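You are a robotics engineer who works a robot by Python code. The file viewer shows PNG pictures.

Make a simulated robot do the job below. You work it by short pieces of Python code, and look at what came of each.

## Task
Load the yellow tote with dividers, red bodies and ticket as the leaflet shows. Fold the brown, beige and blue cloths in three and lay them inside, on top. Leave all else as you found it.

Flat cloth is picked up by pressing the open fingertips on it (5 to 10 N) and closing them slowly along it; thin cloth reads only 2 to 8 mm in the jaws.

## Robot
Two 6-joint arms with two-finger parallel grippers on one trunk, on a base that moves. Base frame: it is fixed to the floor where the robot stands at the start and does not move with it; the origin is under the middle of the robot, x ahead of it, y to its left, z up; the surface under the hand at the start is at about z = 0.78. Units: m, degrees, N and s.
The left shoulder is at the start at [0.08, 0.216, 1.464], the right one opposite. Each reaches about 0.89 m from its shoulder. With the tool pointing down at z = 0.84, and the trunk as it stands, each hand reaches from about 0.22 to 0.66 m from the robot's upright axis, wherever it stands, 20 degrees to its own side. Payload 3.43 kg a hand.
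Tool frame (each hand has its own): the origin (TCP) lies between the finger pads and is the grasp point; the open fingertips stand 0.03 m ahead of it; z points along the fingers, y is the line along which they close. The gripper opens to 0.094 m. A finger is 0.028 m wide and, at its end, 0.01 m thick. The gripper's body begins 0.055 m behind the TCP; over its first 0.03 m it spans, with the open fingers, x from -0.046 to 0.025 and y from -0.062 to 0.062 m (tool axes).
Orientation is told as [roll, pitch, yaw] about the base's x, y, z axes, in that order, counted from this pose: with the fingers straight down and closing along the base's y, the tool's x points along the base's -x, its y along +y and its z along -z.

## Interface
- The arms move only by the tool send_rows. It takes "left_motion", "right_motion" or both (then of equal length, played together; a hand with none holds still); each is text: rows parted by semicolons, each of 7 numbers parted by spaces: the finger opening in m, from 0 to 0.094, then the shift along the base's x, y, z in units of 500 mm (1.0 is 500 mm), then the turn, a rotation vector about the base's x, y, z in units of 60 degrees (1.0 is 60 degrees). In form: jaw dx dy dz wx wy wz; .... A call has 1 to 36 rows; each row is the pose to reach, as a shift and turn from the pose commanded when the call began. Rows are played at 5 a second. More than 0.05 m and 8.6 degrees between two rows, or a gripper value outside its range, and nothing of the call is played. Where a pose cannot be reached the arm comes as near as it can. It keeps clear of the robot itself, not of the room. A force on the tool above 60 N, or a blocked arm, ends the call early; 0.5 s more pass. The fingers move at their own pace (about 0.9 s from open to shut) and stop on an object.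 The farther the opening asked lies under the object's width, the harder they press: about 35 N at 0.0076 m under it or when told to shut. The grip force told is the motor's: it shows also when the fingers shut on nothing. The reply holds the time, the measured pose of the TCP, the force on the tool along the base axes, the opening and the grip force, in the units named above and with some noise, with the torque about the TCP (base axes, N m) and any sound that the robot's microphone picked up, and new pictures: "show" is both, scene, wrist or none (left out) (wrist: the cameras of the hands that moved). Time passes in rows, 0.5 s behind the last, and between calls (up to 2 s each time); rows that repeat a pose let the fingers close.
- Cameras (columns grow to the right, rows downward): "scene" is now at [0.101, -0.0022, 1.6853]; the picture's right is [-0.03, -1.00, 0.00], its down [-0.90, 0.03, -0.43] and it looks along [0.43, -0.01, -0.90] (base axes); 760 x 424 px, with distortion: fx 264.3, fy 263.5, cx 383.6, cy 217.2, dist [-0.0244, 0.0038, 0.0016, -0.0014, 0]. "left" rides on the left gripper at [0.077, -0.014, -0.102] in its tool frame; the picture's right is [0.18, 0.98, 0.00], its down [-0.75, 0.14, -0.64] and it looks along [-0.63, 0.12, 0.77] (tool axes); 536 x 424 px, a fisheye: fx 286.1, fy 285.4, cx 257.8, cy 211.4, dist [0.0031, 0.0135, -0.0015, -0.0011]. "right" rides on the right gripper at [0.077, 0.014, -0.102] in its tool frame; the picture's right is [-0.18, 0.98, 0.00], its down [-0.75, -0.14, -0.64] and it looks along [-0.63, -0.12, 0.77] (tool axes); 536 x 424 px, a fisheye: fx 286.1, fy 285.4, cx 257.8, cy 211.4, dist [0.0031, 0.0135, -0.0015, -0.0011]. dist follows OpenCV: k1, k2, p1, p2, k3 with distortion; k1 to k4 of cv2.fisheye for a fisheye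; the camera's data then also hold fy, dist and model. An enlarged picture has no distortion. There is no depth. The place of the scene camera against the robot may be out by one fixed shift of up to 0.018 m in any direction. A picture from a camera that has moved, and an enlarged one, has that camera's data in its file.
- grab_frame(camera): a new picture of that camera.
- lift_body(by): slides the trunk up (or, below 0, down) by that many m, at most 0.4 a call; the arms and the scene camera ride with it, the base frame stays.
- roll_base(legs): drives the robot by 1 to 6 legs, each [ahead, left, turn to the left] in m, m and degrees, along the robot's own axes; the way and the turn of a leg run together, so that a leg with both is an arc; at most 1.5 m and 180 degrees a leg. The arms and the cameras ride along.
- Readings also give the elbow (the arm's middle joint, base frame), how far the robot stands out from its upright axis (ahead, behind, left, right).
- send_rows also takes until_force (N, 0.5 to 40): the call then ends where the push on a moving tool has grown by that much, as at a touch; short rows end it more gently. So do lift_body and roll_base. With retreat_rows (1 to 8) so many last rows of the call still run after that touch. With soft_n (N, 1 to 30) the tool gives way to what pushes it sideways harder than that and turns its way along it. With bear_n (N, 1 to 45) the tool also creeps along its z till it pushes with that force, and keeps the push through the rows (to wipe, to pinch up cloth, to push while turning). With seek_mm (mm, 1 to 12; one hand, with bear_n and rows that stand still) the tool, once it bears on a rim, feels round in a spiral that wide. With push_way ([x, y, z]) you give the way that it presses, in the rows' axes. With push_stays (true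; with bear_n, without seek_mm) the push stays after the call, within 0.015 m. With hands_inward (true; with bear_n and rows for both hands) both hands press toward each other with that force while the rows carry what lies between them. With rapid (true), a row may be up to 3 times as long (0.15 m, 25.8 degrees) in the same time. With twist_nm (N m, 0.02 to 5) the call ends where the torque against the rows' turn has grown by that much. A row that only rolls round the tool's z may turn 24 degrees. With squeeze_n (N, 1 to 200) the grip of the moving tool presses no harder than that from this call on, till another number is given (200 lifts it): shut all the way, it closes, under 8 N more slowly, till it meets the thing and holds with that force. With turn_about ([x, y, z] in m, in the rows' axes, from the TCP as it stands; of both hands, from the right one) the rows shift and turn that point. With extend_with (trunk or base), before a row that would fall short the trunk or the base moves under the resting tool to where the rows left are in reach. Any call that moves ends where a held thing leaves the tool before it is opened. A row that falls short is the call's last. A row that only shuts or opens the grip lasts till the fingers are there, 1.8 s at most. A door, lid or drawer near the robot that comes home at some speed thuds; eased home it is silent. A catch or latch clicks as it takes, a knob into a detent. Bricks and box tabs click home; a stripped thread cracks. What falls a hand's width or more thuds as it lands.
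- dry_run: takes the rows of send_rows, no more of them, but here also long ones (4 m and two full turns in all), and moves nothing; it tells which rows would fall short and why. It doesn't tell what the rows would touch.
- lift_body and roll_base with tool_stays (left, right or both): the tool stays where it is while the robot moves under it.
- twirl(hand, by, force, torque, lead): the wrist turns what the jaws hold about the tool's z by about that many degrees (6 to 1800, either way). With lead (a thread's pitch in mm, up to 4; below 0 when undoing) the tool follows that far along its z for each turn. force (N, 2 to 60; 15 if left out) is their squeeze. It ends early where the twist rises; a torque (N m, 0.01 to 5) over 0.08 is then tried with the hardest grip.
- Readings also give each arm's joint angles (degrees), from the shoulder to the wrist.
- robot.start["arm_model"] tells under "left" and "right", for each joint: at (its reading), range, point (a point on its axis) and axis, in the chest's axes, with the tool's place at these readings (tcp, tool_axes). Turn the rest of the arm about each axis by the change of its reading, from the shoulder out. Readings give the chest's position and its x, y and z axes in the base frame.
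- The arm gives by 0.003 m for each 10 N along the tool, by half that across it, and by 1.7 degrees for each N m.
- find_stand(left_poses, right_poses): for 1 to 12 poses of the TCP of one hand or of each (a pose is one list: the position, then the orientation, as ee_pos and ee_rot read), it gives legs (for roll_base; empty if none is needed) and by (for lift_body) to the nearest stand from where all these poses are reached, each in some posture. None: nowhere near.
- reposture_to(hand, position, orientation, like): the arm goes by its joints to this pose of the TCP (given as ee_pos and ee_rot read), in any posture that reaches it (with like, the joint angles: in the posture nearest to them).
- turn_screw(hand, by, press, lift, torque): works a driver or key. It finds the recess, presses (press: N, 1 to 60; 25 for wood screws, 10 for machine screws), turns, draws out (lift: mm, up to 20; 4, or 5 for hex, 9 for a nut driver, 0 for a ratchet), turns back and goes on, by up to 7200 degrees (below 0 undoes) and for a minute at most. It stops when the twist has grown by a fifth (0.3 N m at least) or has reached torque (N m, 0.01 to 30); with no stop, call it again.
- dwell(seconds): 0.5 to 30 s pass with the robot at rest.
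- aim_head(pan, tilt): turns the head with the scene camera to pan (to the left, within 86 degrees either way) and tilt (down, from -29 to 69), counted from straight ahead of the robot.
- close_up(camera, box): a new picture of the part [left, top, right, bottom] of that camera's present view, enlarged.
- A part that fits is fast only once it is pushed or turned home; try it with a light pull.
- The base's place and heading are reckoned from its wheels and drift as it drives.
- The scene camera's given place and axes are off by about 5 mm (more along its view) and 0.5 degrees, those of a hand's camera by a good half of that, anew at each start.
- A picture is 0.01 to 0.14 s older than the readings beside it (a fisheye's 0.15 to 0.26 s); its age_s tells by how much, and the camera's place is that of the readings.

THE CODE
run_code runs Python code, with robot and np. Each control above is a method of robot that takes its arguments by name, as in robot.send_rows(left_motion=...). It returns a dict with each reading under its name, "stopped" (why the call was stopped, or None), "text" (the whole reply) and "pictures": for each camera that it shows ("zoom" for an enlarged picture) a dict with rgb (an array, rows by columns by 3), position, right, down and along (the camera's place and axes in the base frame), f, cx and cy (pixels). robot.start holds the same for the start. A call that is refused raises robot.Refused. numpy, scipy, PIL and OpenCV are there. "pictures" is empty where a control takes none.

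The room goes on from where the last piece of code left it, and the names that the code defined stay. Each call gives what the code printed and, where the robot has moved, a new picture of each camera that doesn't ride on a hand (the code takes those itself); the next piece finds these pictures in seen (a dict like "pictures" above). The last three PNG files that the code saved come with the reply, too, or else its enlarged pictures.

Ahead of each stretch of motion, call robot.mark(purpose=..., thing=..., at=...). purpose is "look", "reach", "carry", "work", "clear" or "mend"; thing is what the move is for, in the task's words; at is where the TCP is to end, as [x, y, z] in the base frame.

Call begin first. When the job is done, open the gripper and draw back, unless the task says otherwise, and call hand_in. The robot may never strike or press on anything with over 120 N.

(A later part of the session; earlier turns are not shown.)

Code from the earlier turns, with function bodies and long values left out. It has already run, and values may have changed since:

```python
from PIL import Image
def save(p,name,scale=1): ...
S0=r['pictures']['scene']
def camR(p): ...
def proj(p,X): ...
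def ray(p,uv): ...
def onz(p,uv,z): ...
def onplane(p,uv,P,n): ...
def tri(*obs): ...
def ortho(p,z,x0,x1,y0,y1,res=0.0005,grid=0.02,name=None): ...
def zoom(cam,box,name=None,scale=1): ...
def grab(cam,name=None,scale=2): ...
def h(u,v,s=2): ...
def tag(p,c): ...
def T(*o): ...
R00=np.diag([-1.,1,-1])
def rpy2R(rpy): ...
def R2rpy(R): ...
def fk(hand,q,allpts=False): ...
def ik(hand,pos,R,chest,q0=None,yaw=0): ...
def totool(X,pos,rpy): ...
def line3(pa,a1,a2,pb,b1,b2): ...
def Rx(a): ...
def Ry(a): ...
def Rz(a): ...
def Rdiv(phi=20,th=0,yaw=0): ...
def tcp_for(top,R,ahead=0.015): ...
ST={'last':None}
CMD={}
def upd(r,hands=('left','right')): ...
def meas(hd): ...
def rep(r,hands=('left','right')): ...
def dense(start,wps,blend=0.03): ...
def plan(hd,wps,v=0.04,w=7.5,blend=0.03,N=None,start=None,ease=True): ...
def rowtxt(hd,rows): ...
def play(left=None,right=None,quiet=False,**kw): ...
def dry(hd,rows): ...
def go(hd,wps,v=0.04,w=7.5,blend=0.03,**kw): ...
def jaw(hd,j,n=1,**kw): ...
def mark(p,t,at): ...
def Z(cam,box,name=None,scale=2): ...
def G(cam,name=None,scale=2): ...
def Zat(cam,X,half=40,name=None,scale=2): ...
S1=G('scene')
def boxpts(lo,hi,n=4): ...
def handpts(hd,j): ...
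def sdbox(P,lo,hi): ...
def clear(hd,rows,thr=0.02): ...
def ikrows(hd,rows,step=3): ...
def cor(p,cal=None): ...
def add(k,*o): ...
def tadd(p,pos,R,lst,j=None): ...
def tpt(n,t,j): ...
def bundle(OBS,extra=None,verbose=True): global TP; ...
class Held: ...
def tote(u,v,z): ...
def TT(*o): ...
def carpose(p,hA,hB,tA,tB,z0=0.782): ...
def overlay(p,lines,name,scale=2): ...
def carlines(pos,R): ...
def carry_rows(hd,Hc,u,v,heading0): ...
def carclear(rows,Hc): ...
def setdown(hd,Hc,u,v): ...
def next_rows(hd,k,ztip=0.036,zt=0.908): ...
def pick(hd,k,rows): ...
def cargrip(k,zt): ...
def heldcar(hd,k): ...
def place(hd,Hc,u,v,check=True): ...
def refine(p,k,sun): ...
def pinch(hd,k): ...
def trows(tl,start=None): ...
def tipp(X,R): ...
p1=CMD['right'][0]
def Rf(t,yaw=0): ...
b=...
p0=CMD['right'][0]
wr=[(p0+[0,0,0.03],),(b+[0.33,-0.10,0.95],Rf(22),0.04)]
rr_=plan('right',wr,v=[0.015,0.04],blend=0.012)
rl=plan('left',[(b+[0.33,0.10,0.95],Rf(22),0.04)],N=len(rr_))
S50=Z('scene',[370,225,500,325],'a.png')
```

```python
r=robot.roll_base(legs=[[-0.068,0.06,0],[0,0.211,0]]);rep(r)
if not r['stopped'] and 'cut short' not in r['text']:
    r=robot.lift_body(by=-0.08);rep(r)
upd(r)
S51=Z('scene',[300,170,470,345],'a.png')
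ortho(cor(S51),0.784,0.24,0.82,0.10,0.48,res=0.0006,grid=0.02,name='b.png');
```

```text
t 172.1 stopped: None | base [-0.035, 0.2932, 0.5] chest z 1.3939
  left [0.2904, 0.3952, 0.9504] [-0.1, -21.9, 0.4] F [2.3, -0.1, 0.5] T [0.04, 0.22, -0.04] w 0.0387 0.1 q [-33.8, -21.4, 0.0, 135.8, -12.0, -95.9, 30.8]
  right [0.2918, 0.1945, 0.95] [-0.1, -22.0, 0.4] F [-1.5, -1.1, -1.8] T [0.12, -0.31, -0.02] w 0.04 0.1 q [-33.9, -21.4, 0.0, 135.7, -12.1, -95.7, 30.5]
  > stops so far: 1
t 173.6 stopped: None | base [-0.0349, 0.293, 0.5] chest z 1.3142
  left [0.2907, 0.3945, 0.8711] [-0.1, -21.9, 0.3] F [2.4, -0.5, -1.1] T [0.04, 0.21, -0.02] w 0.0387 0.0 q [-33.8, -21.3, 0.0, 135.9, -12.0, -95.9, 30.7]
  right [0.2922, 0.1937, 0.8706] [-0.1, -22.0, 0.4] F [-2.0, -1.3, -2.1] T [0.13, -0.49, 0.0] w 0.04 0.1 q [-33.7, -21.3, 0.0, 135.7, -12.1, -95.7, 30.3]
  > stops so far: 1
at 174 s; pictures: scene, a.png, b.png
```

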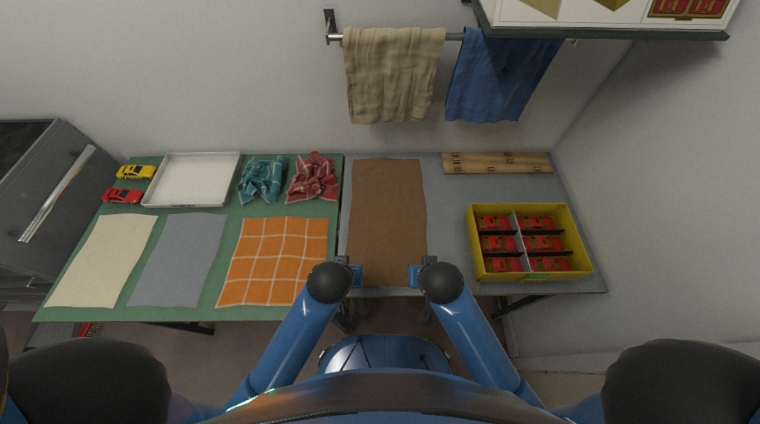

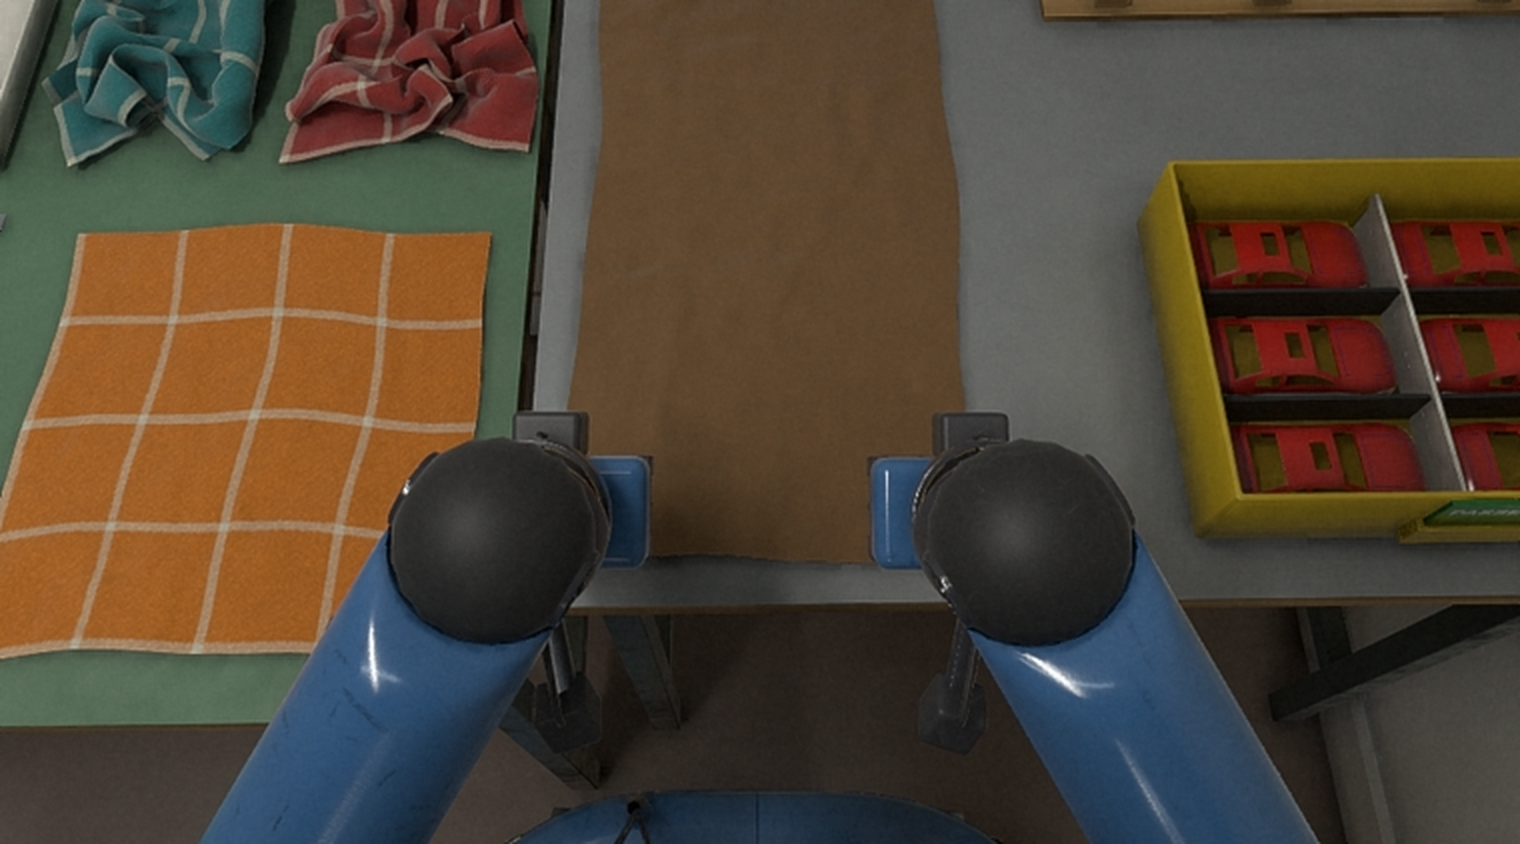

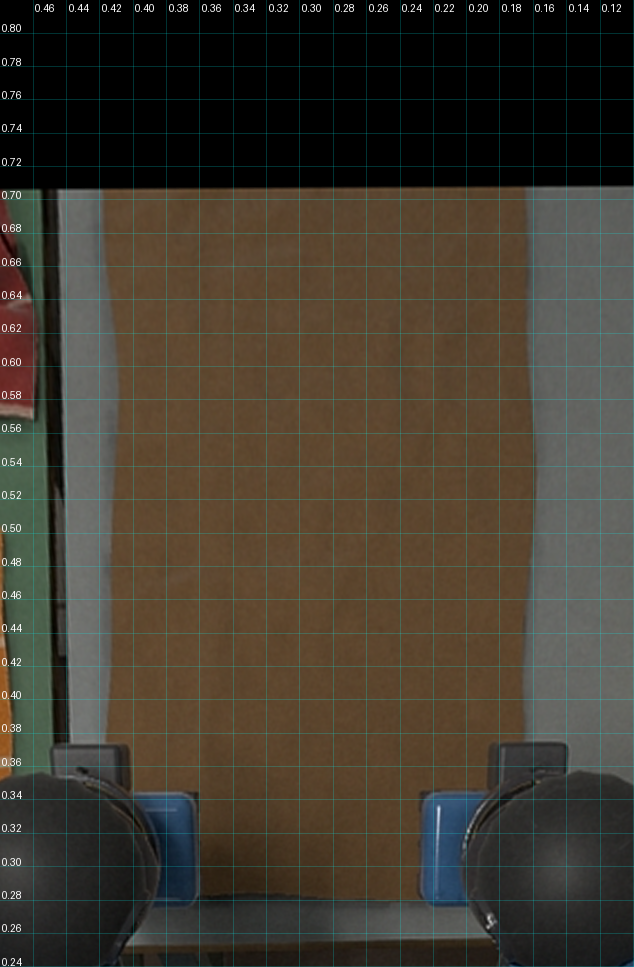

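```python
ps=G('scene','s.png')
pl=G('left','l.png')
pr=G('right','r.png')
print(CMD)
print(ST['last']['text'])
```

```text
{'left': [array([0.2907, 0.3945, 0.8711]), array([[-0.9278, -0.0046,  0.373 ],
       [-0.0049,  1.    ,  0.0002],
       [-0.373 , -0.0016, -0.9278]]), 0.04], 'right': [array([0.2922, 0.1937, 0.8706]), array([[-0.9272, -0.0063,  0.3746],
       [-0.0065,  1.    ,  0.0009],
       [-0.3746, -0.0016, -0.9272]]), 0.04]}
clock: 173.6
left_ee_pos: [0.2907, 0.3945, 0.8711]
left_ee_rot: [-0.1, -21.9, 0.3]
left_force: [2.4, -0.5, -1.1]
left_wrist_torque: [0.04, 0.21, -0.02]
left_width: 0.0387
left_grasp_force: 0.0
left_joint angles: [-33.8, -21.3, 0.0, 135.9, -12.0, -95.9, 30.7]
left_elbow: [-0.039, 0.563, 0.963]
right_ee_pos: [0.2922, 0.1937, 0.8706]
right_ee_rot: [-0.1, -22.0, 0.4]
right_force: [-2.0, -1.3, -2.1]
right_wrist_torque: [0.13, -0.49, 0.0]
right_width: 0.04
right_grasp_force: 0.1
right_joint angles: [-33.7, -21.3, 0.0, 135.7, -12.1, -95.7, 30.3]
right_elbow: [-0.037, 0.023, 0.963]
trunk travel left (down, up): [-0.646, 0.194]
robot x, y, heading: [-0.0349, 0.293, 0.5]
stands out: [0.35, 0.38, 0.37, 0.37]
chest position: [-0.0373, 0.2929, 1.3142]
chest axes: [[1.0, 0.0036, 0.0], [-0.0036, 1.0, 0.0], [0.0, 0.0, 1.0]]
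head pan, tilt: [0.0, 60.1]
stops so far: 1
at 174 s; pictures: s.png, l.png, r.png
```

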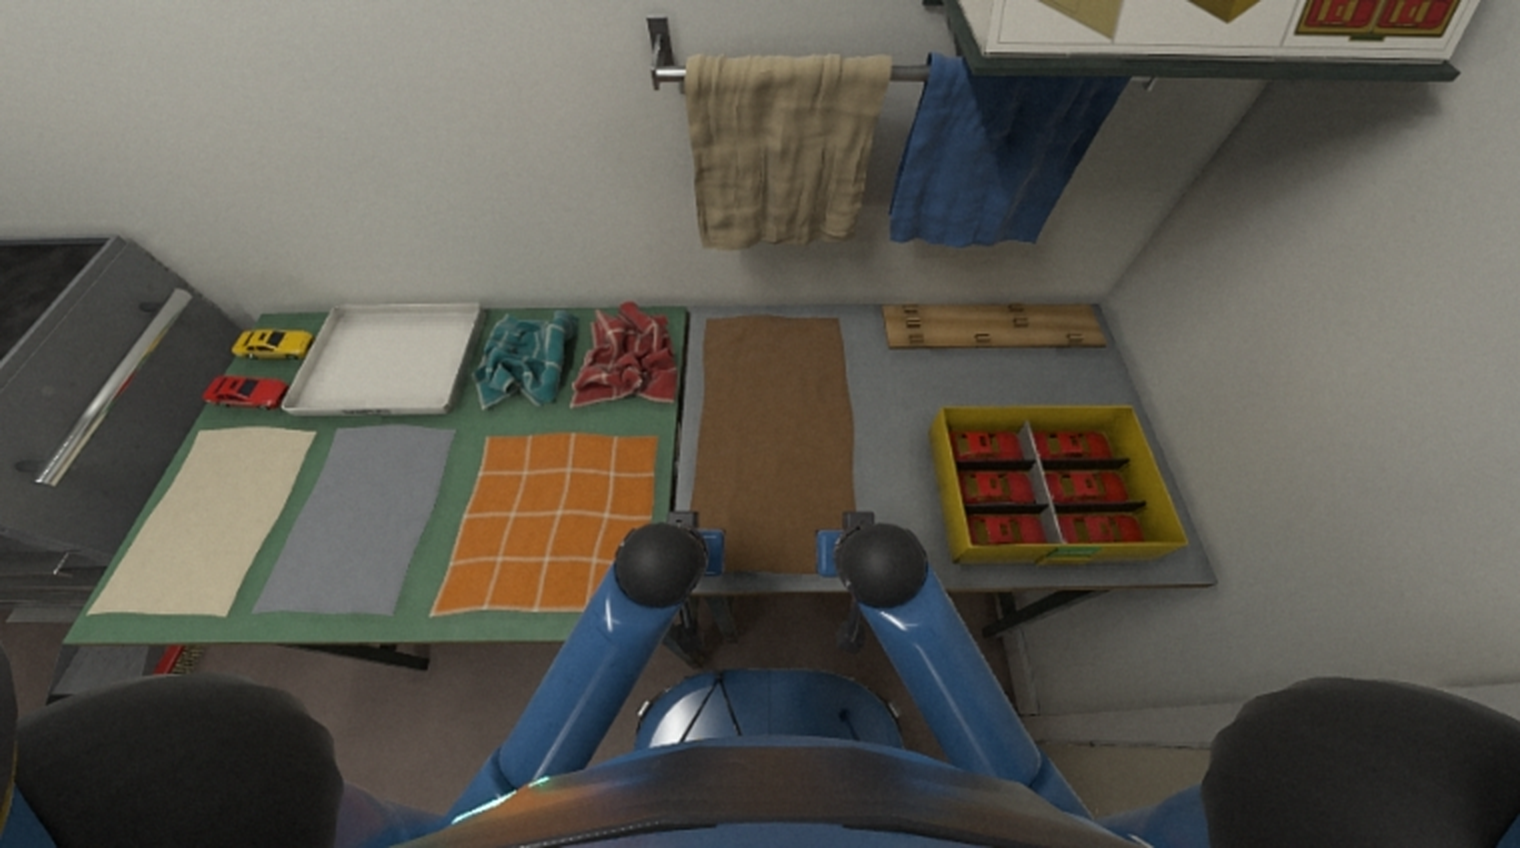

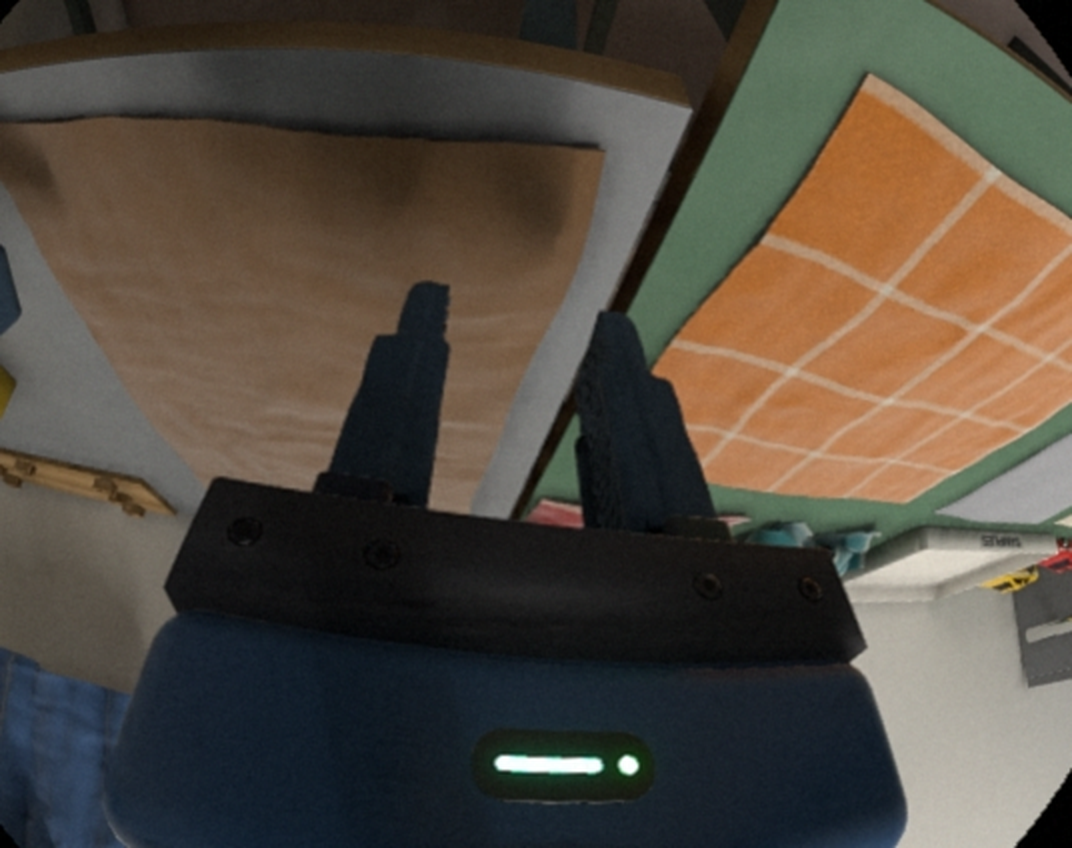

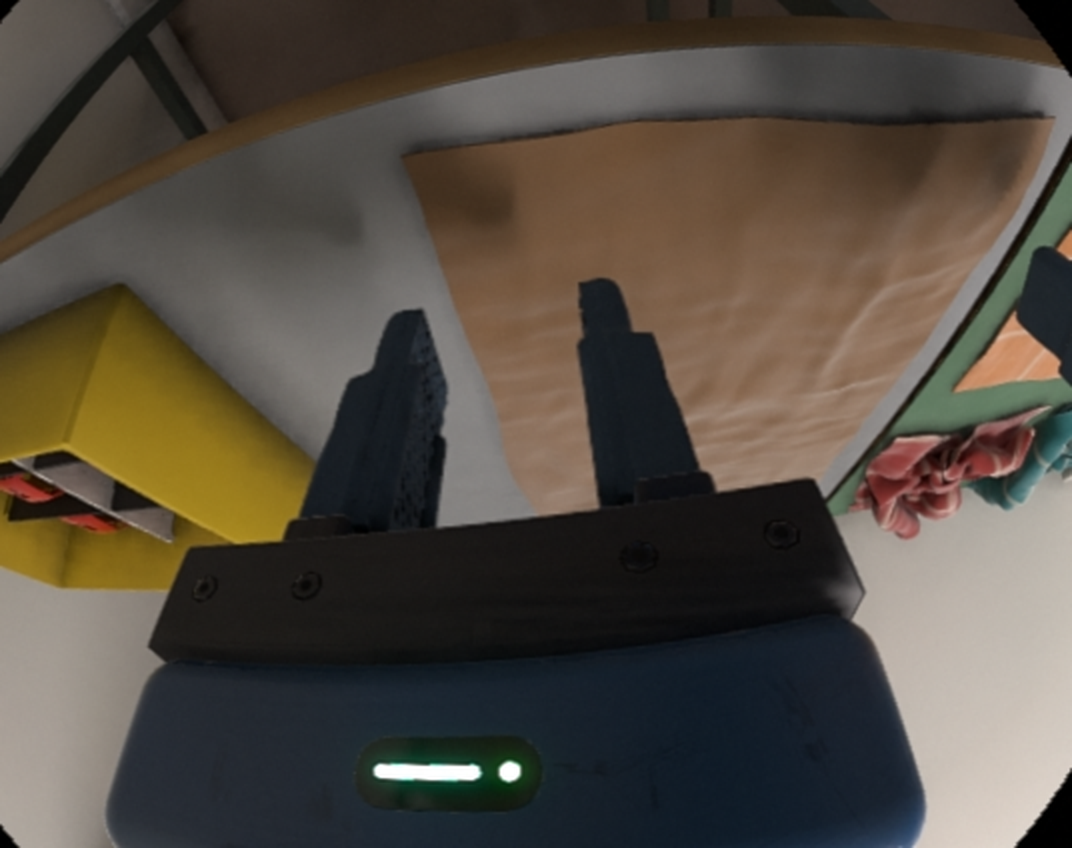

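```python
Z('scene',[320,0,580,135],'a.png')
Z('scene',[30,195,250,320],'b.png')
Z('scene',[225,140,440,260],'c.png')
```

```text
at 174 s; pictures: a.png, b.png, c.png
```

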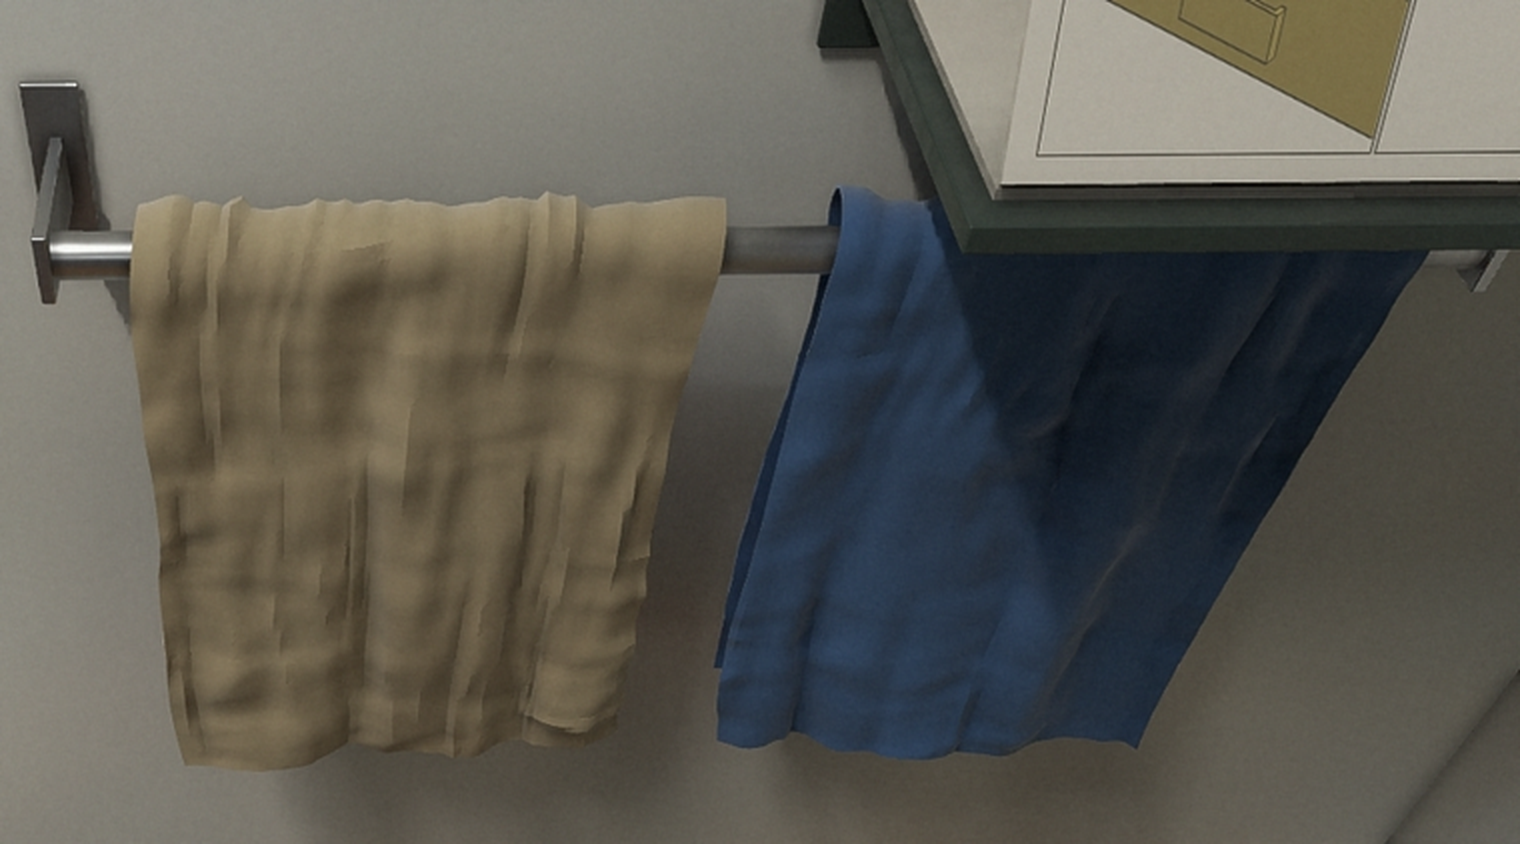

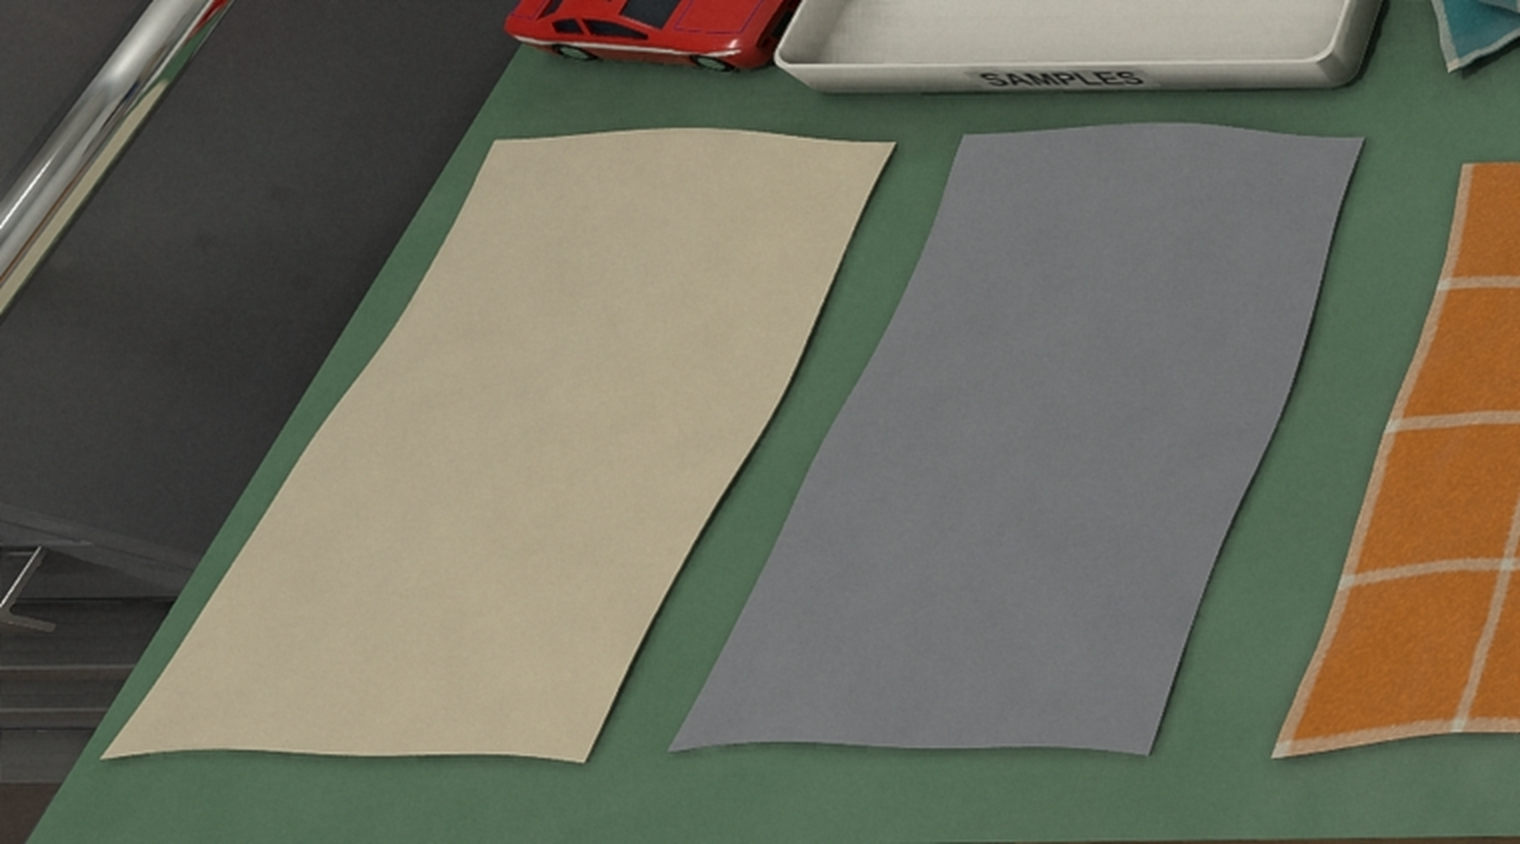

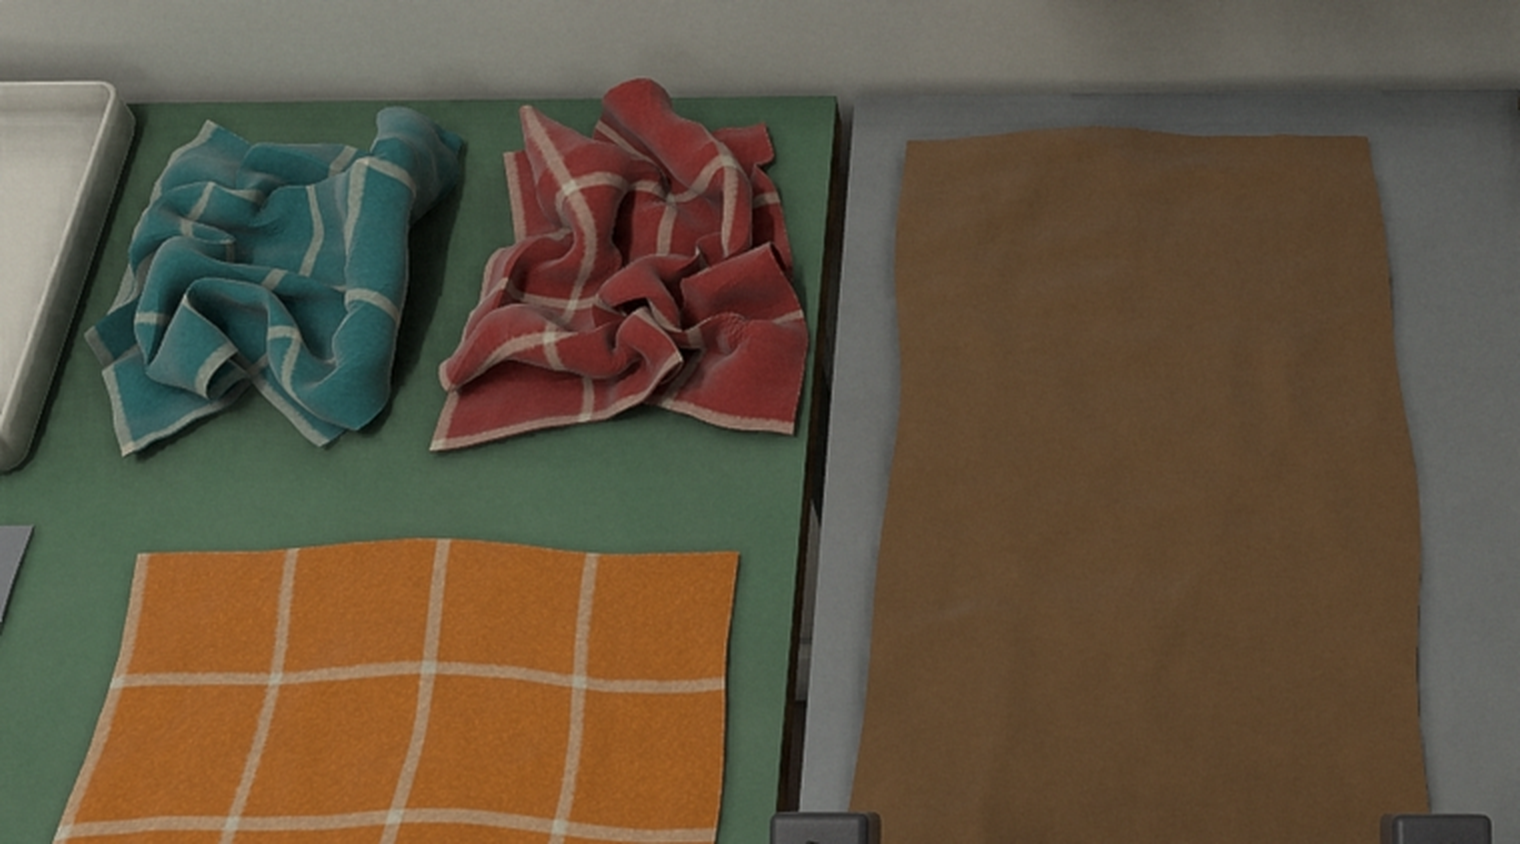

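```python
Z('scene',[340,60,440,125],'a.png')
Z('scene',[435,60,535,125],'b.png')
Z('scene',[340,150,440,215],'c.png')
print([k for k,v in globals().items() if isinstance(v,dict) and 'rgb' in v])
```

```text
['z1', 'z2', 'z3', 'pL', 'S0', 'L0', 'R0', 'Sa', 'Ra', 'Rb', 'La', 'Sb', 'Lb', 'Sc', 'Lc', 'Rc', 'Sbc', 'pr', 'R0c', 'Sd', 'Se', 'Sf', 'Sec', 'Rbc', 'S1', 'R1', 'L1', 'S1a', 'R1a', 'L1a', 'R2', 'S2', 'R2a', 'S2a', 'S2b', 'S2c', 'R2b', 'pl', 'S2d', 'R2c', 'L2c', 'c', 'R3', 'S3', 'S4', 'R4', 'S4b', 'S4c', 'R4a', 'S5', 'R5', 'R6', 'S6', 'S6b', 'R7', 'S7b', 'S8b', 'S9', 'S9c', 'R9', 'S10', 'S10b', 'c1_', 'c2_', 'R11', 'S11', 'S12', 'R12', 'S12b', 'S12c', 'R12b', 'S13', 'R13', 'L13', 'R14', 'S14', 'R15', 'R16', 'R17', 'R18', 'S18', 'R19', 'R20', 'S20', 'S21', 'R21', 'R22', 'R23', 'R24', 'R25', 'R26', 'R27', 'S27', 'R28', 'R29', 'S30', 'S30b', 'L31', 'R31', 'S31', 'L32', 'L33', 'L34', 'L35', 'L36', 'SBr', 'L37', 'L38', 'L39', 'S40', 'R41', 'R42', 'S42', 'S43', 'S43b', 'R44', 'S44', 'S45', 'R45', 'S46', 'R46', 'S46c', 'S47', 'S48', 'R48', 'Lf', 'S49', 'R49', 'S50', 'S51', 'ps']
at 174 s; pictures: a.png, b.png, c.png
```

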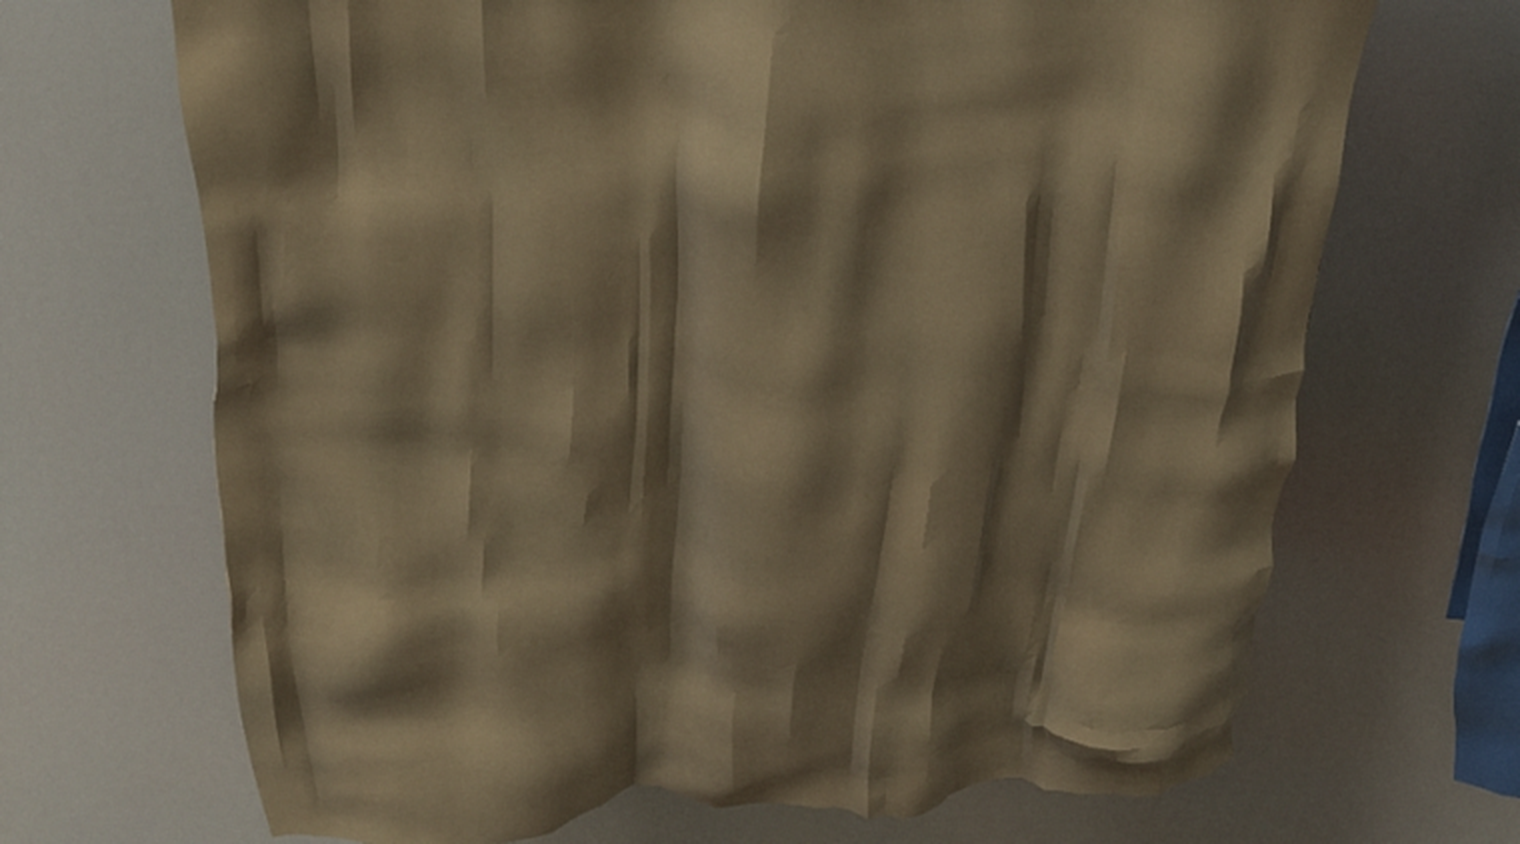

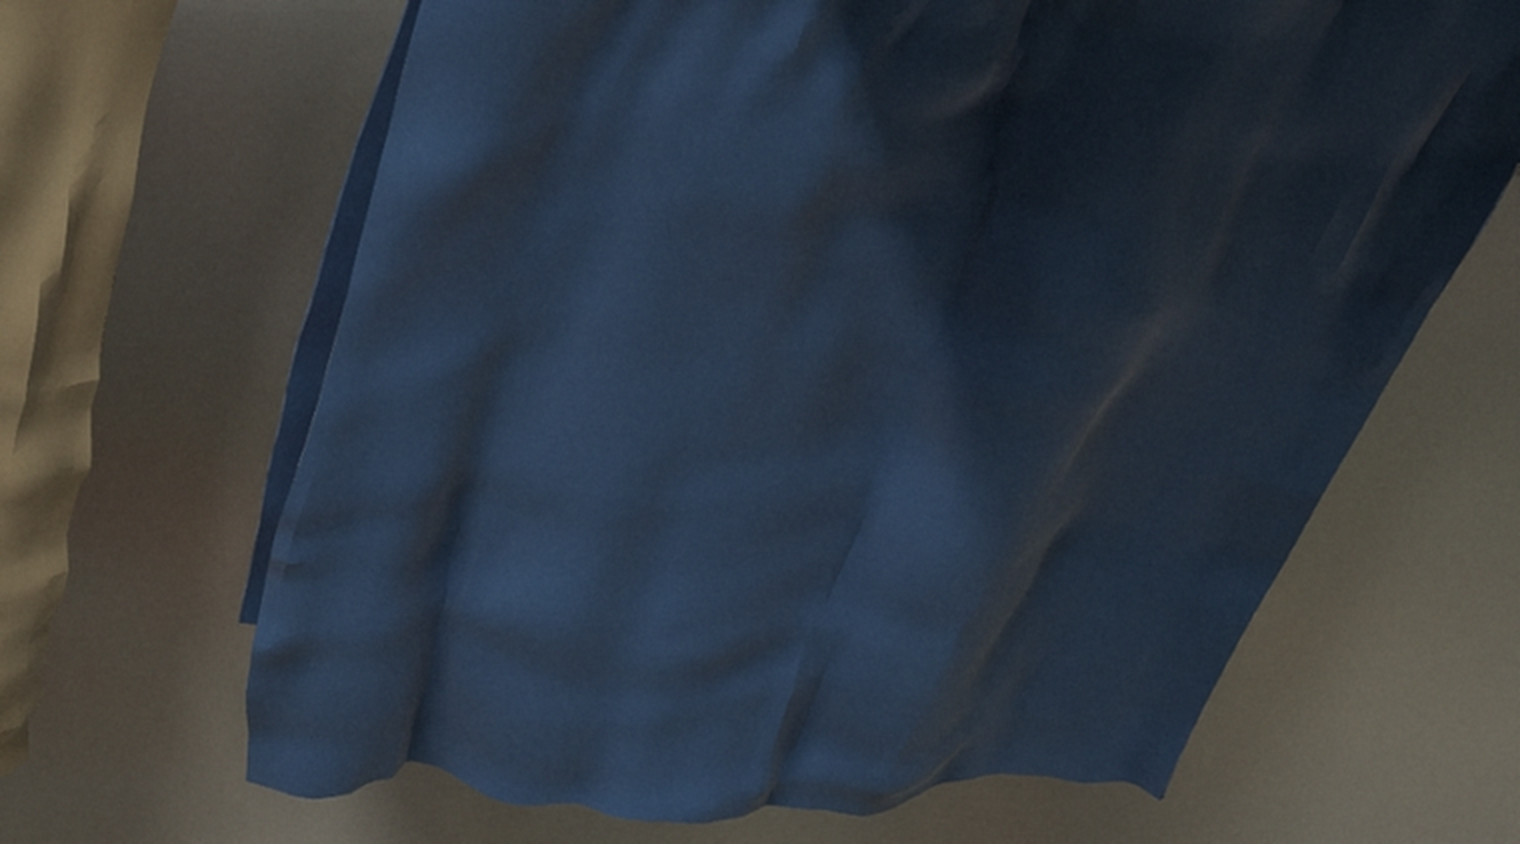

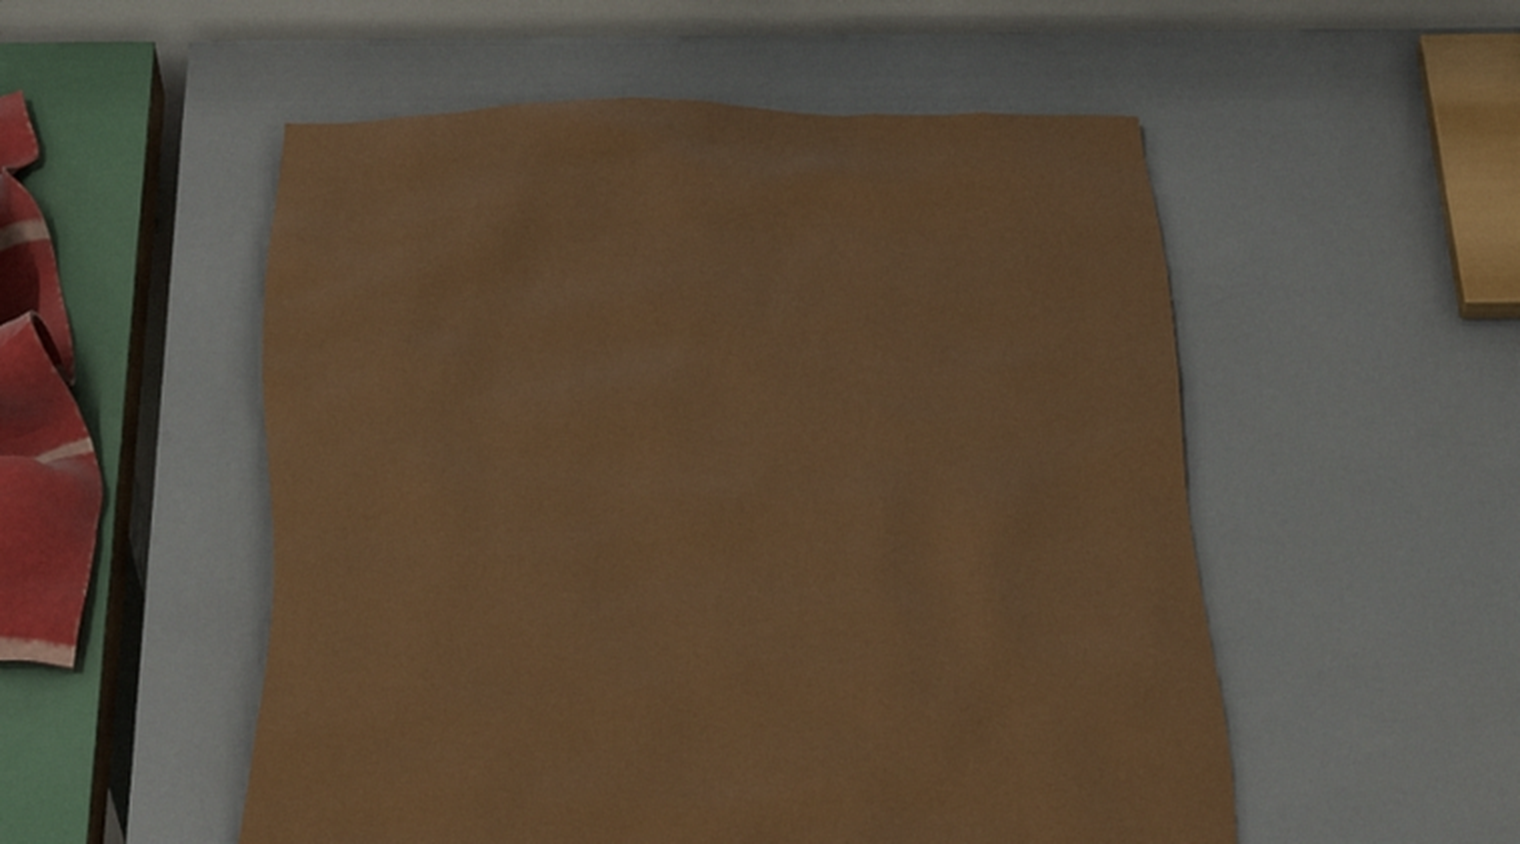

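```python
for k in ['S0','Sa','Sb','Sc','Sd','Se','Sf','S1','S2','S13','S30','S31','S40','S45','S48','S49','S50','S51','ps']:
    p=globals()[k]; print(k,np.round(p['position'],3),np.round(p['along'],2),p['rgb'].shape,p.get('ep'),p.get('cam'),round(p['f'],1))
def sv(p,name,s=2): Image.fromarray(p['rgb']).resize((p['rgb'].shape[1]*s,p['rgb'].shape[0]*s),Image.BICUBIC).save(name)
sv(S0,'a.png'); sv(S1,'b.png'); sv(S50,'c.png')
```

```text
S0 [0.108 0.    1.691] [ 0.5   0.   -0.87] (424, 760, 3) 0 scene 264.3
Sa [0.108 0.    1.691] [ 0.5   0.   -0.87] (422, 760, 3) 0 scene 1299.1
Sb [0.108 0.    1.691] [ 0.5   0.   -0.87] (422, 760, 3) 0 scene 1625.5
Sc [0.108 0.    1.691] [ 0.5   0.   -0.87] (422, 760, 3) 0 scene 823.3
Sd [0.108 0.    1.691] [ 0.5   0.   -0.87] (422, 760, 3) 0 scene 1583.1
Se [0.108 0.    1.691] [ 0.5   0.   -0.87] (422, 760, 3) 0 scene 991.8
Sf [0.108 0.    1.691] [ 0.5   0.   -0.87] (422, 760, 3) 0 scene 1228.9
S1 [0.208 0.001 1.621] [ 0.5   0.   -0.87] (424, 760, 3) None scene 264.3
S2 [0.208 0.    1.621] [ 0.5   0.   -0.87] (424, 760, 3) None scene 264.3
S13 [0.208 0.    1.621] [ 0.5   0.   -0.87] (422, 760, 3) None scene 1145.0
S30 [0.208 0.001 1.621] [ 0.5   0.   -0.87] (422, 760, 3) None scene 3861.8
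S31 [0.208 0.    1.621] [ 0.5   0.   -0.87] (422, 760, 3) None scene 1057.6
S40 [0.208 0.001 1.621] [ 0.5   0.   -0.87] (422, 760, 3) None scene 1111.1
S45 [0.14  0.014 1.621] [ 0.5  -0.   -0.87] (422, 760, 3) None scene 3425.8
S48 [0.14  0.014 1.621] [ 0.5  -0.   -0.87] (422, 760, 3) None scene 3425.8
S49 [0.14  0.014 1.621] [ 0.5  -0.   -0.87] (422, 760, 3) None scene 3425.8
S50 [0.14  0.014 1.621] [ 0.5  -0.   -0.87] (422, 760, 3) None scene 1102.4
S51 [0.07  0.293 1.541] [ 0.5   0.   -0.87] (422, 760, 3) None scene 630.9
ps [0.07  0.293 1.541] [ 0.5   0.   -0.87] (424, 760, 3) None scene 264.3
at 174 s; pictures: a.png, b.png, c.png
```

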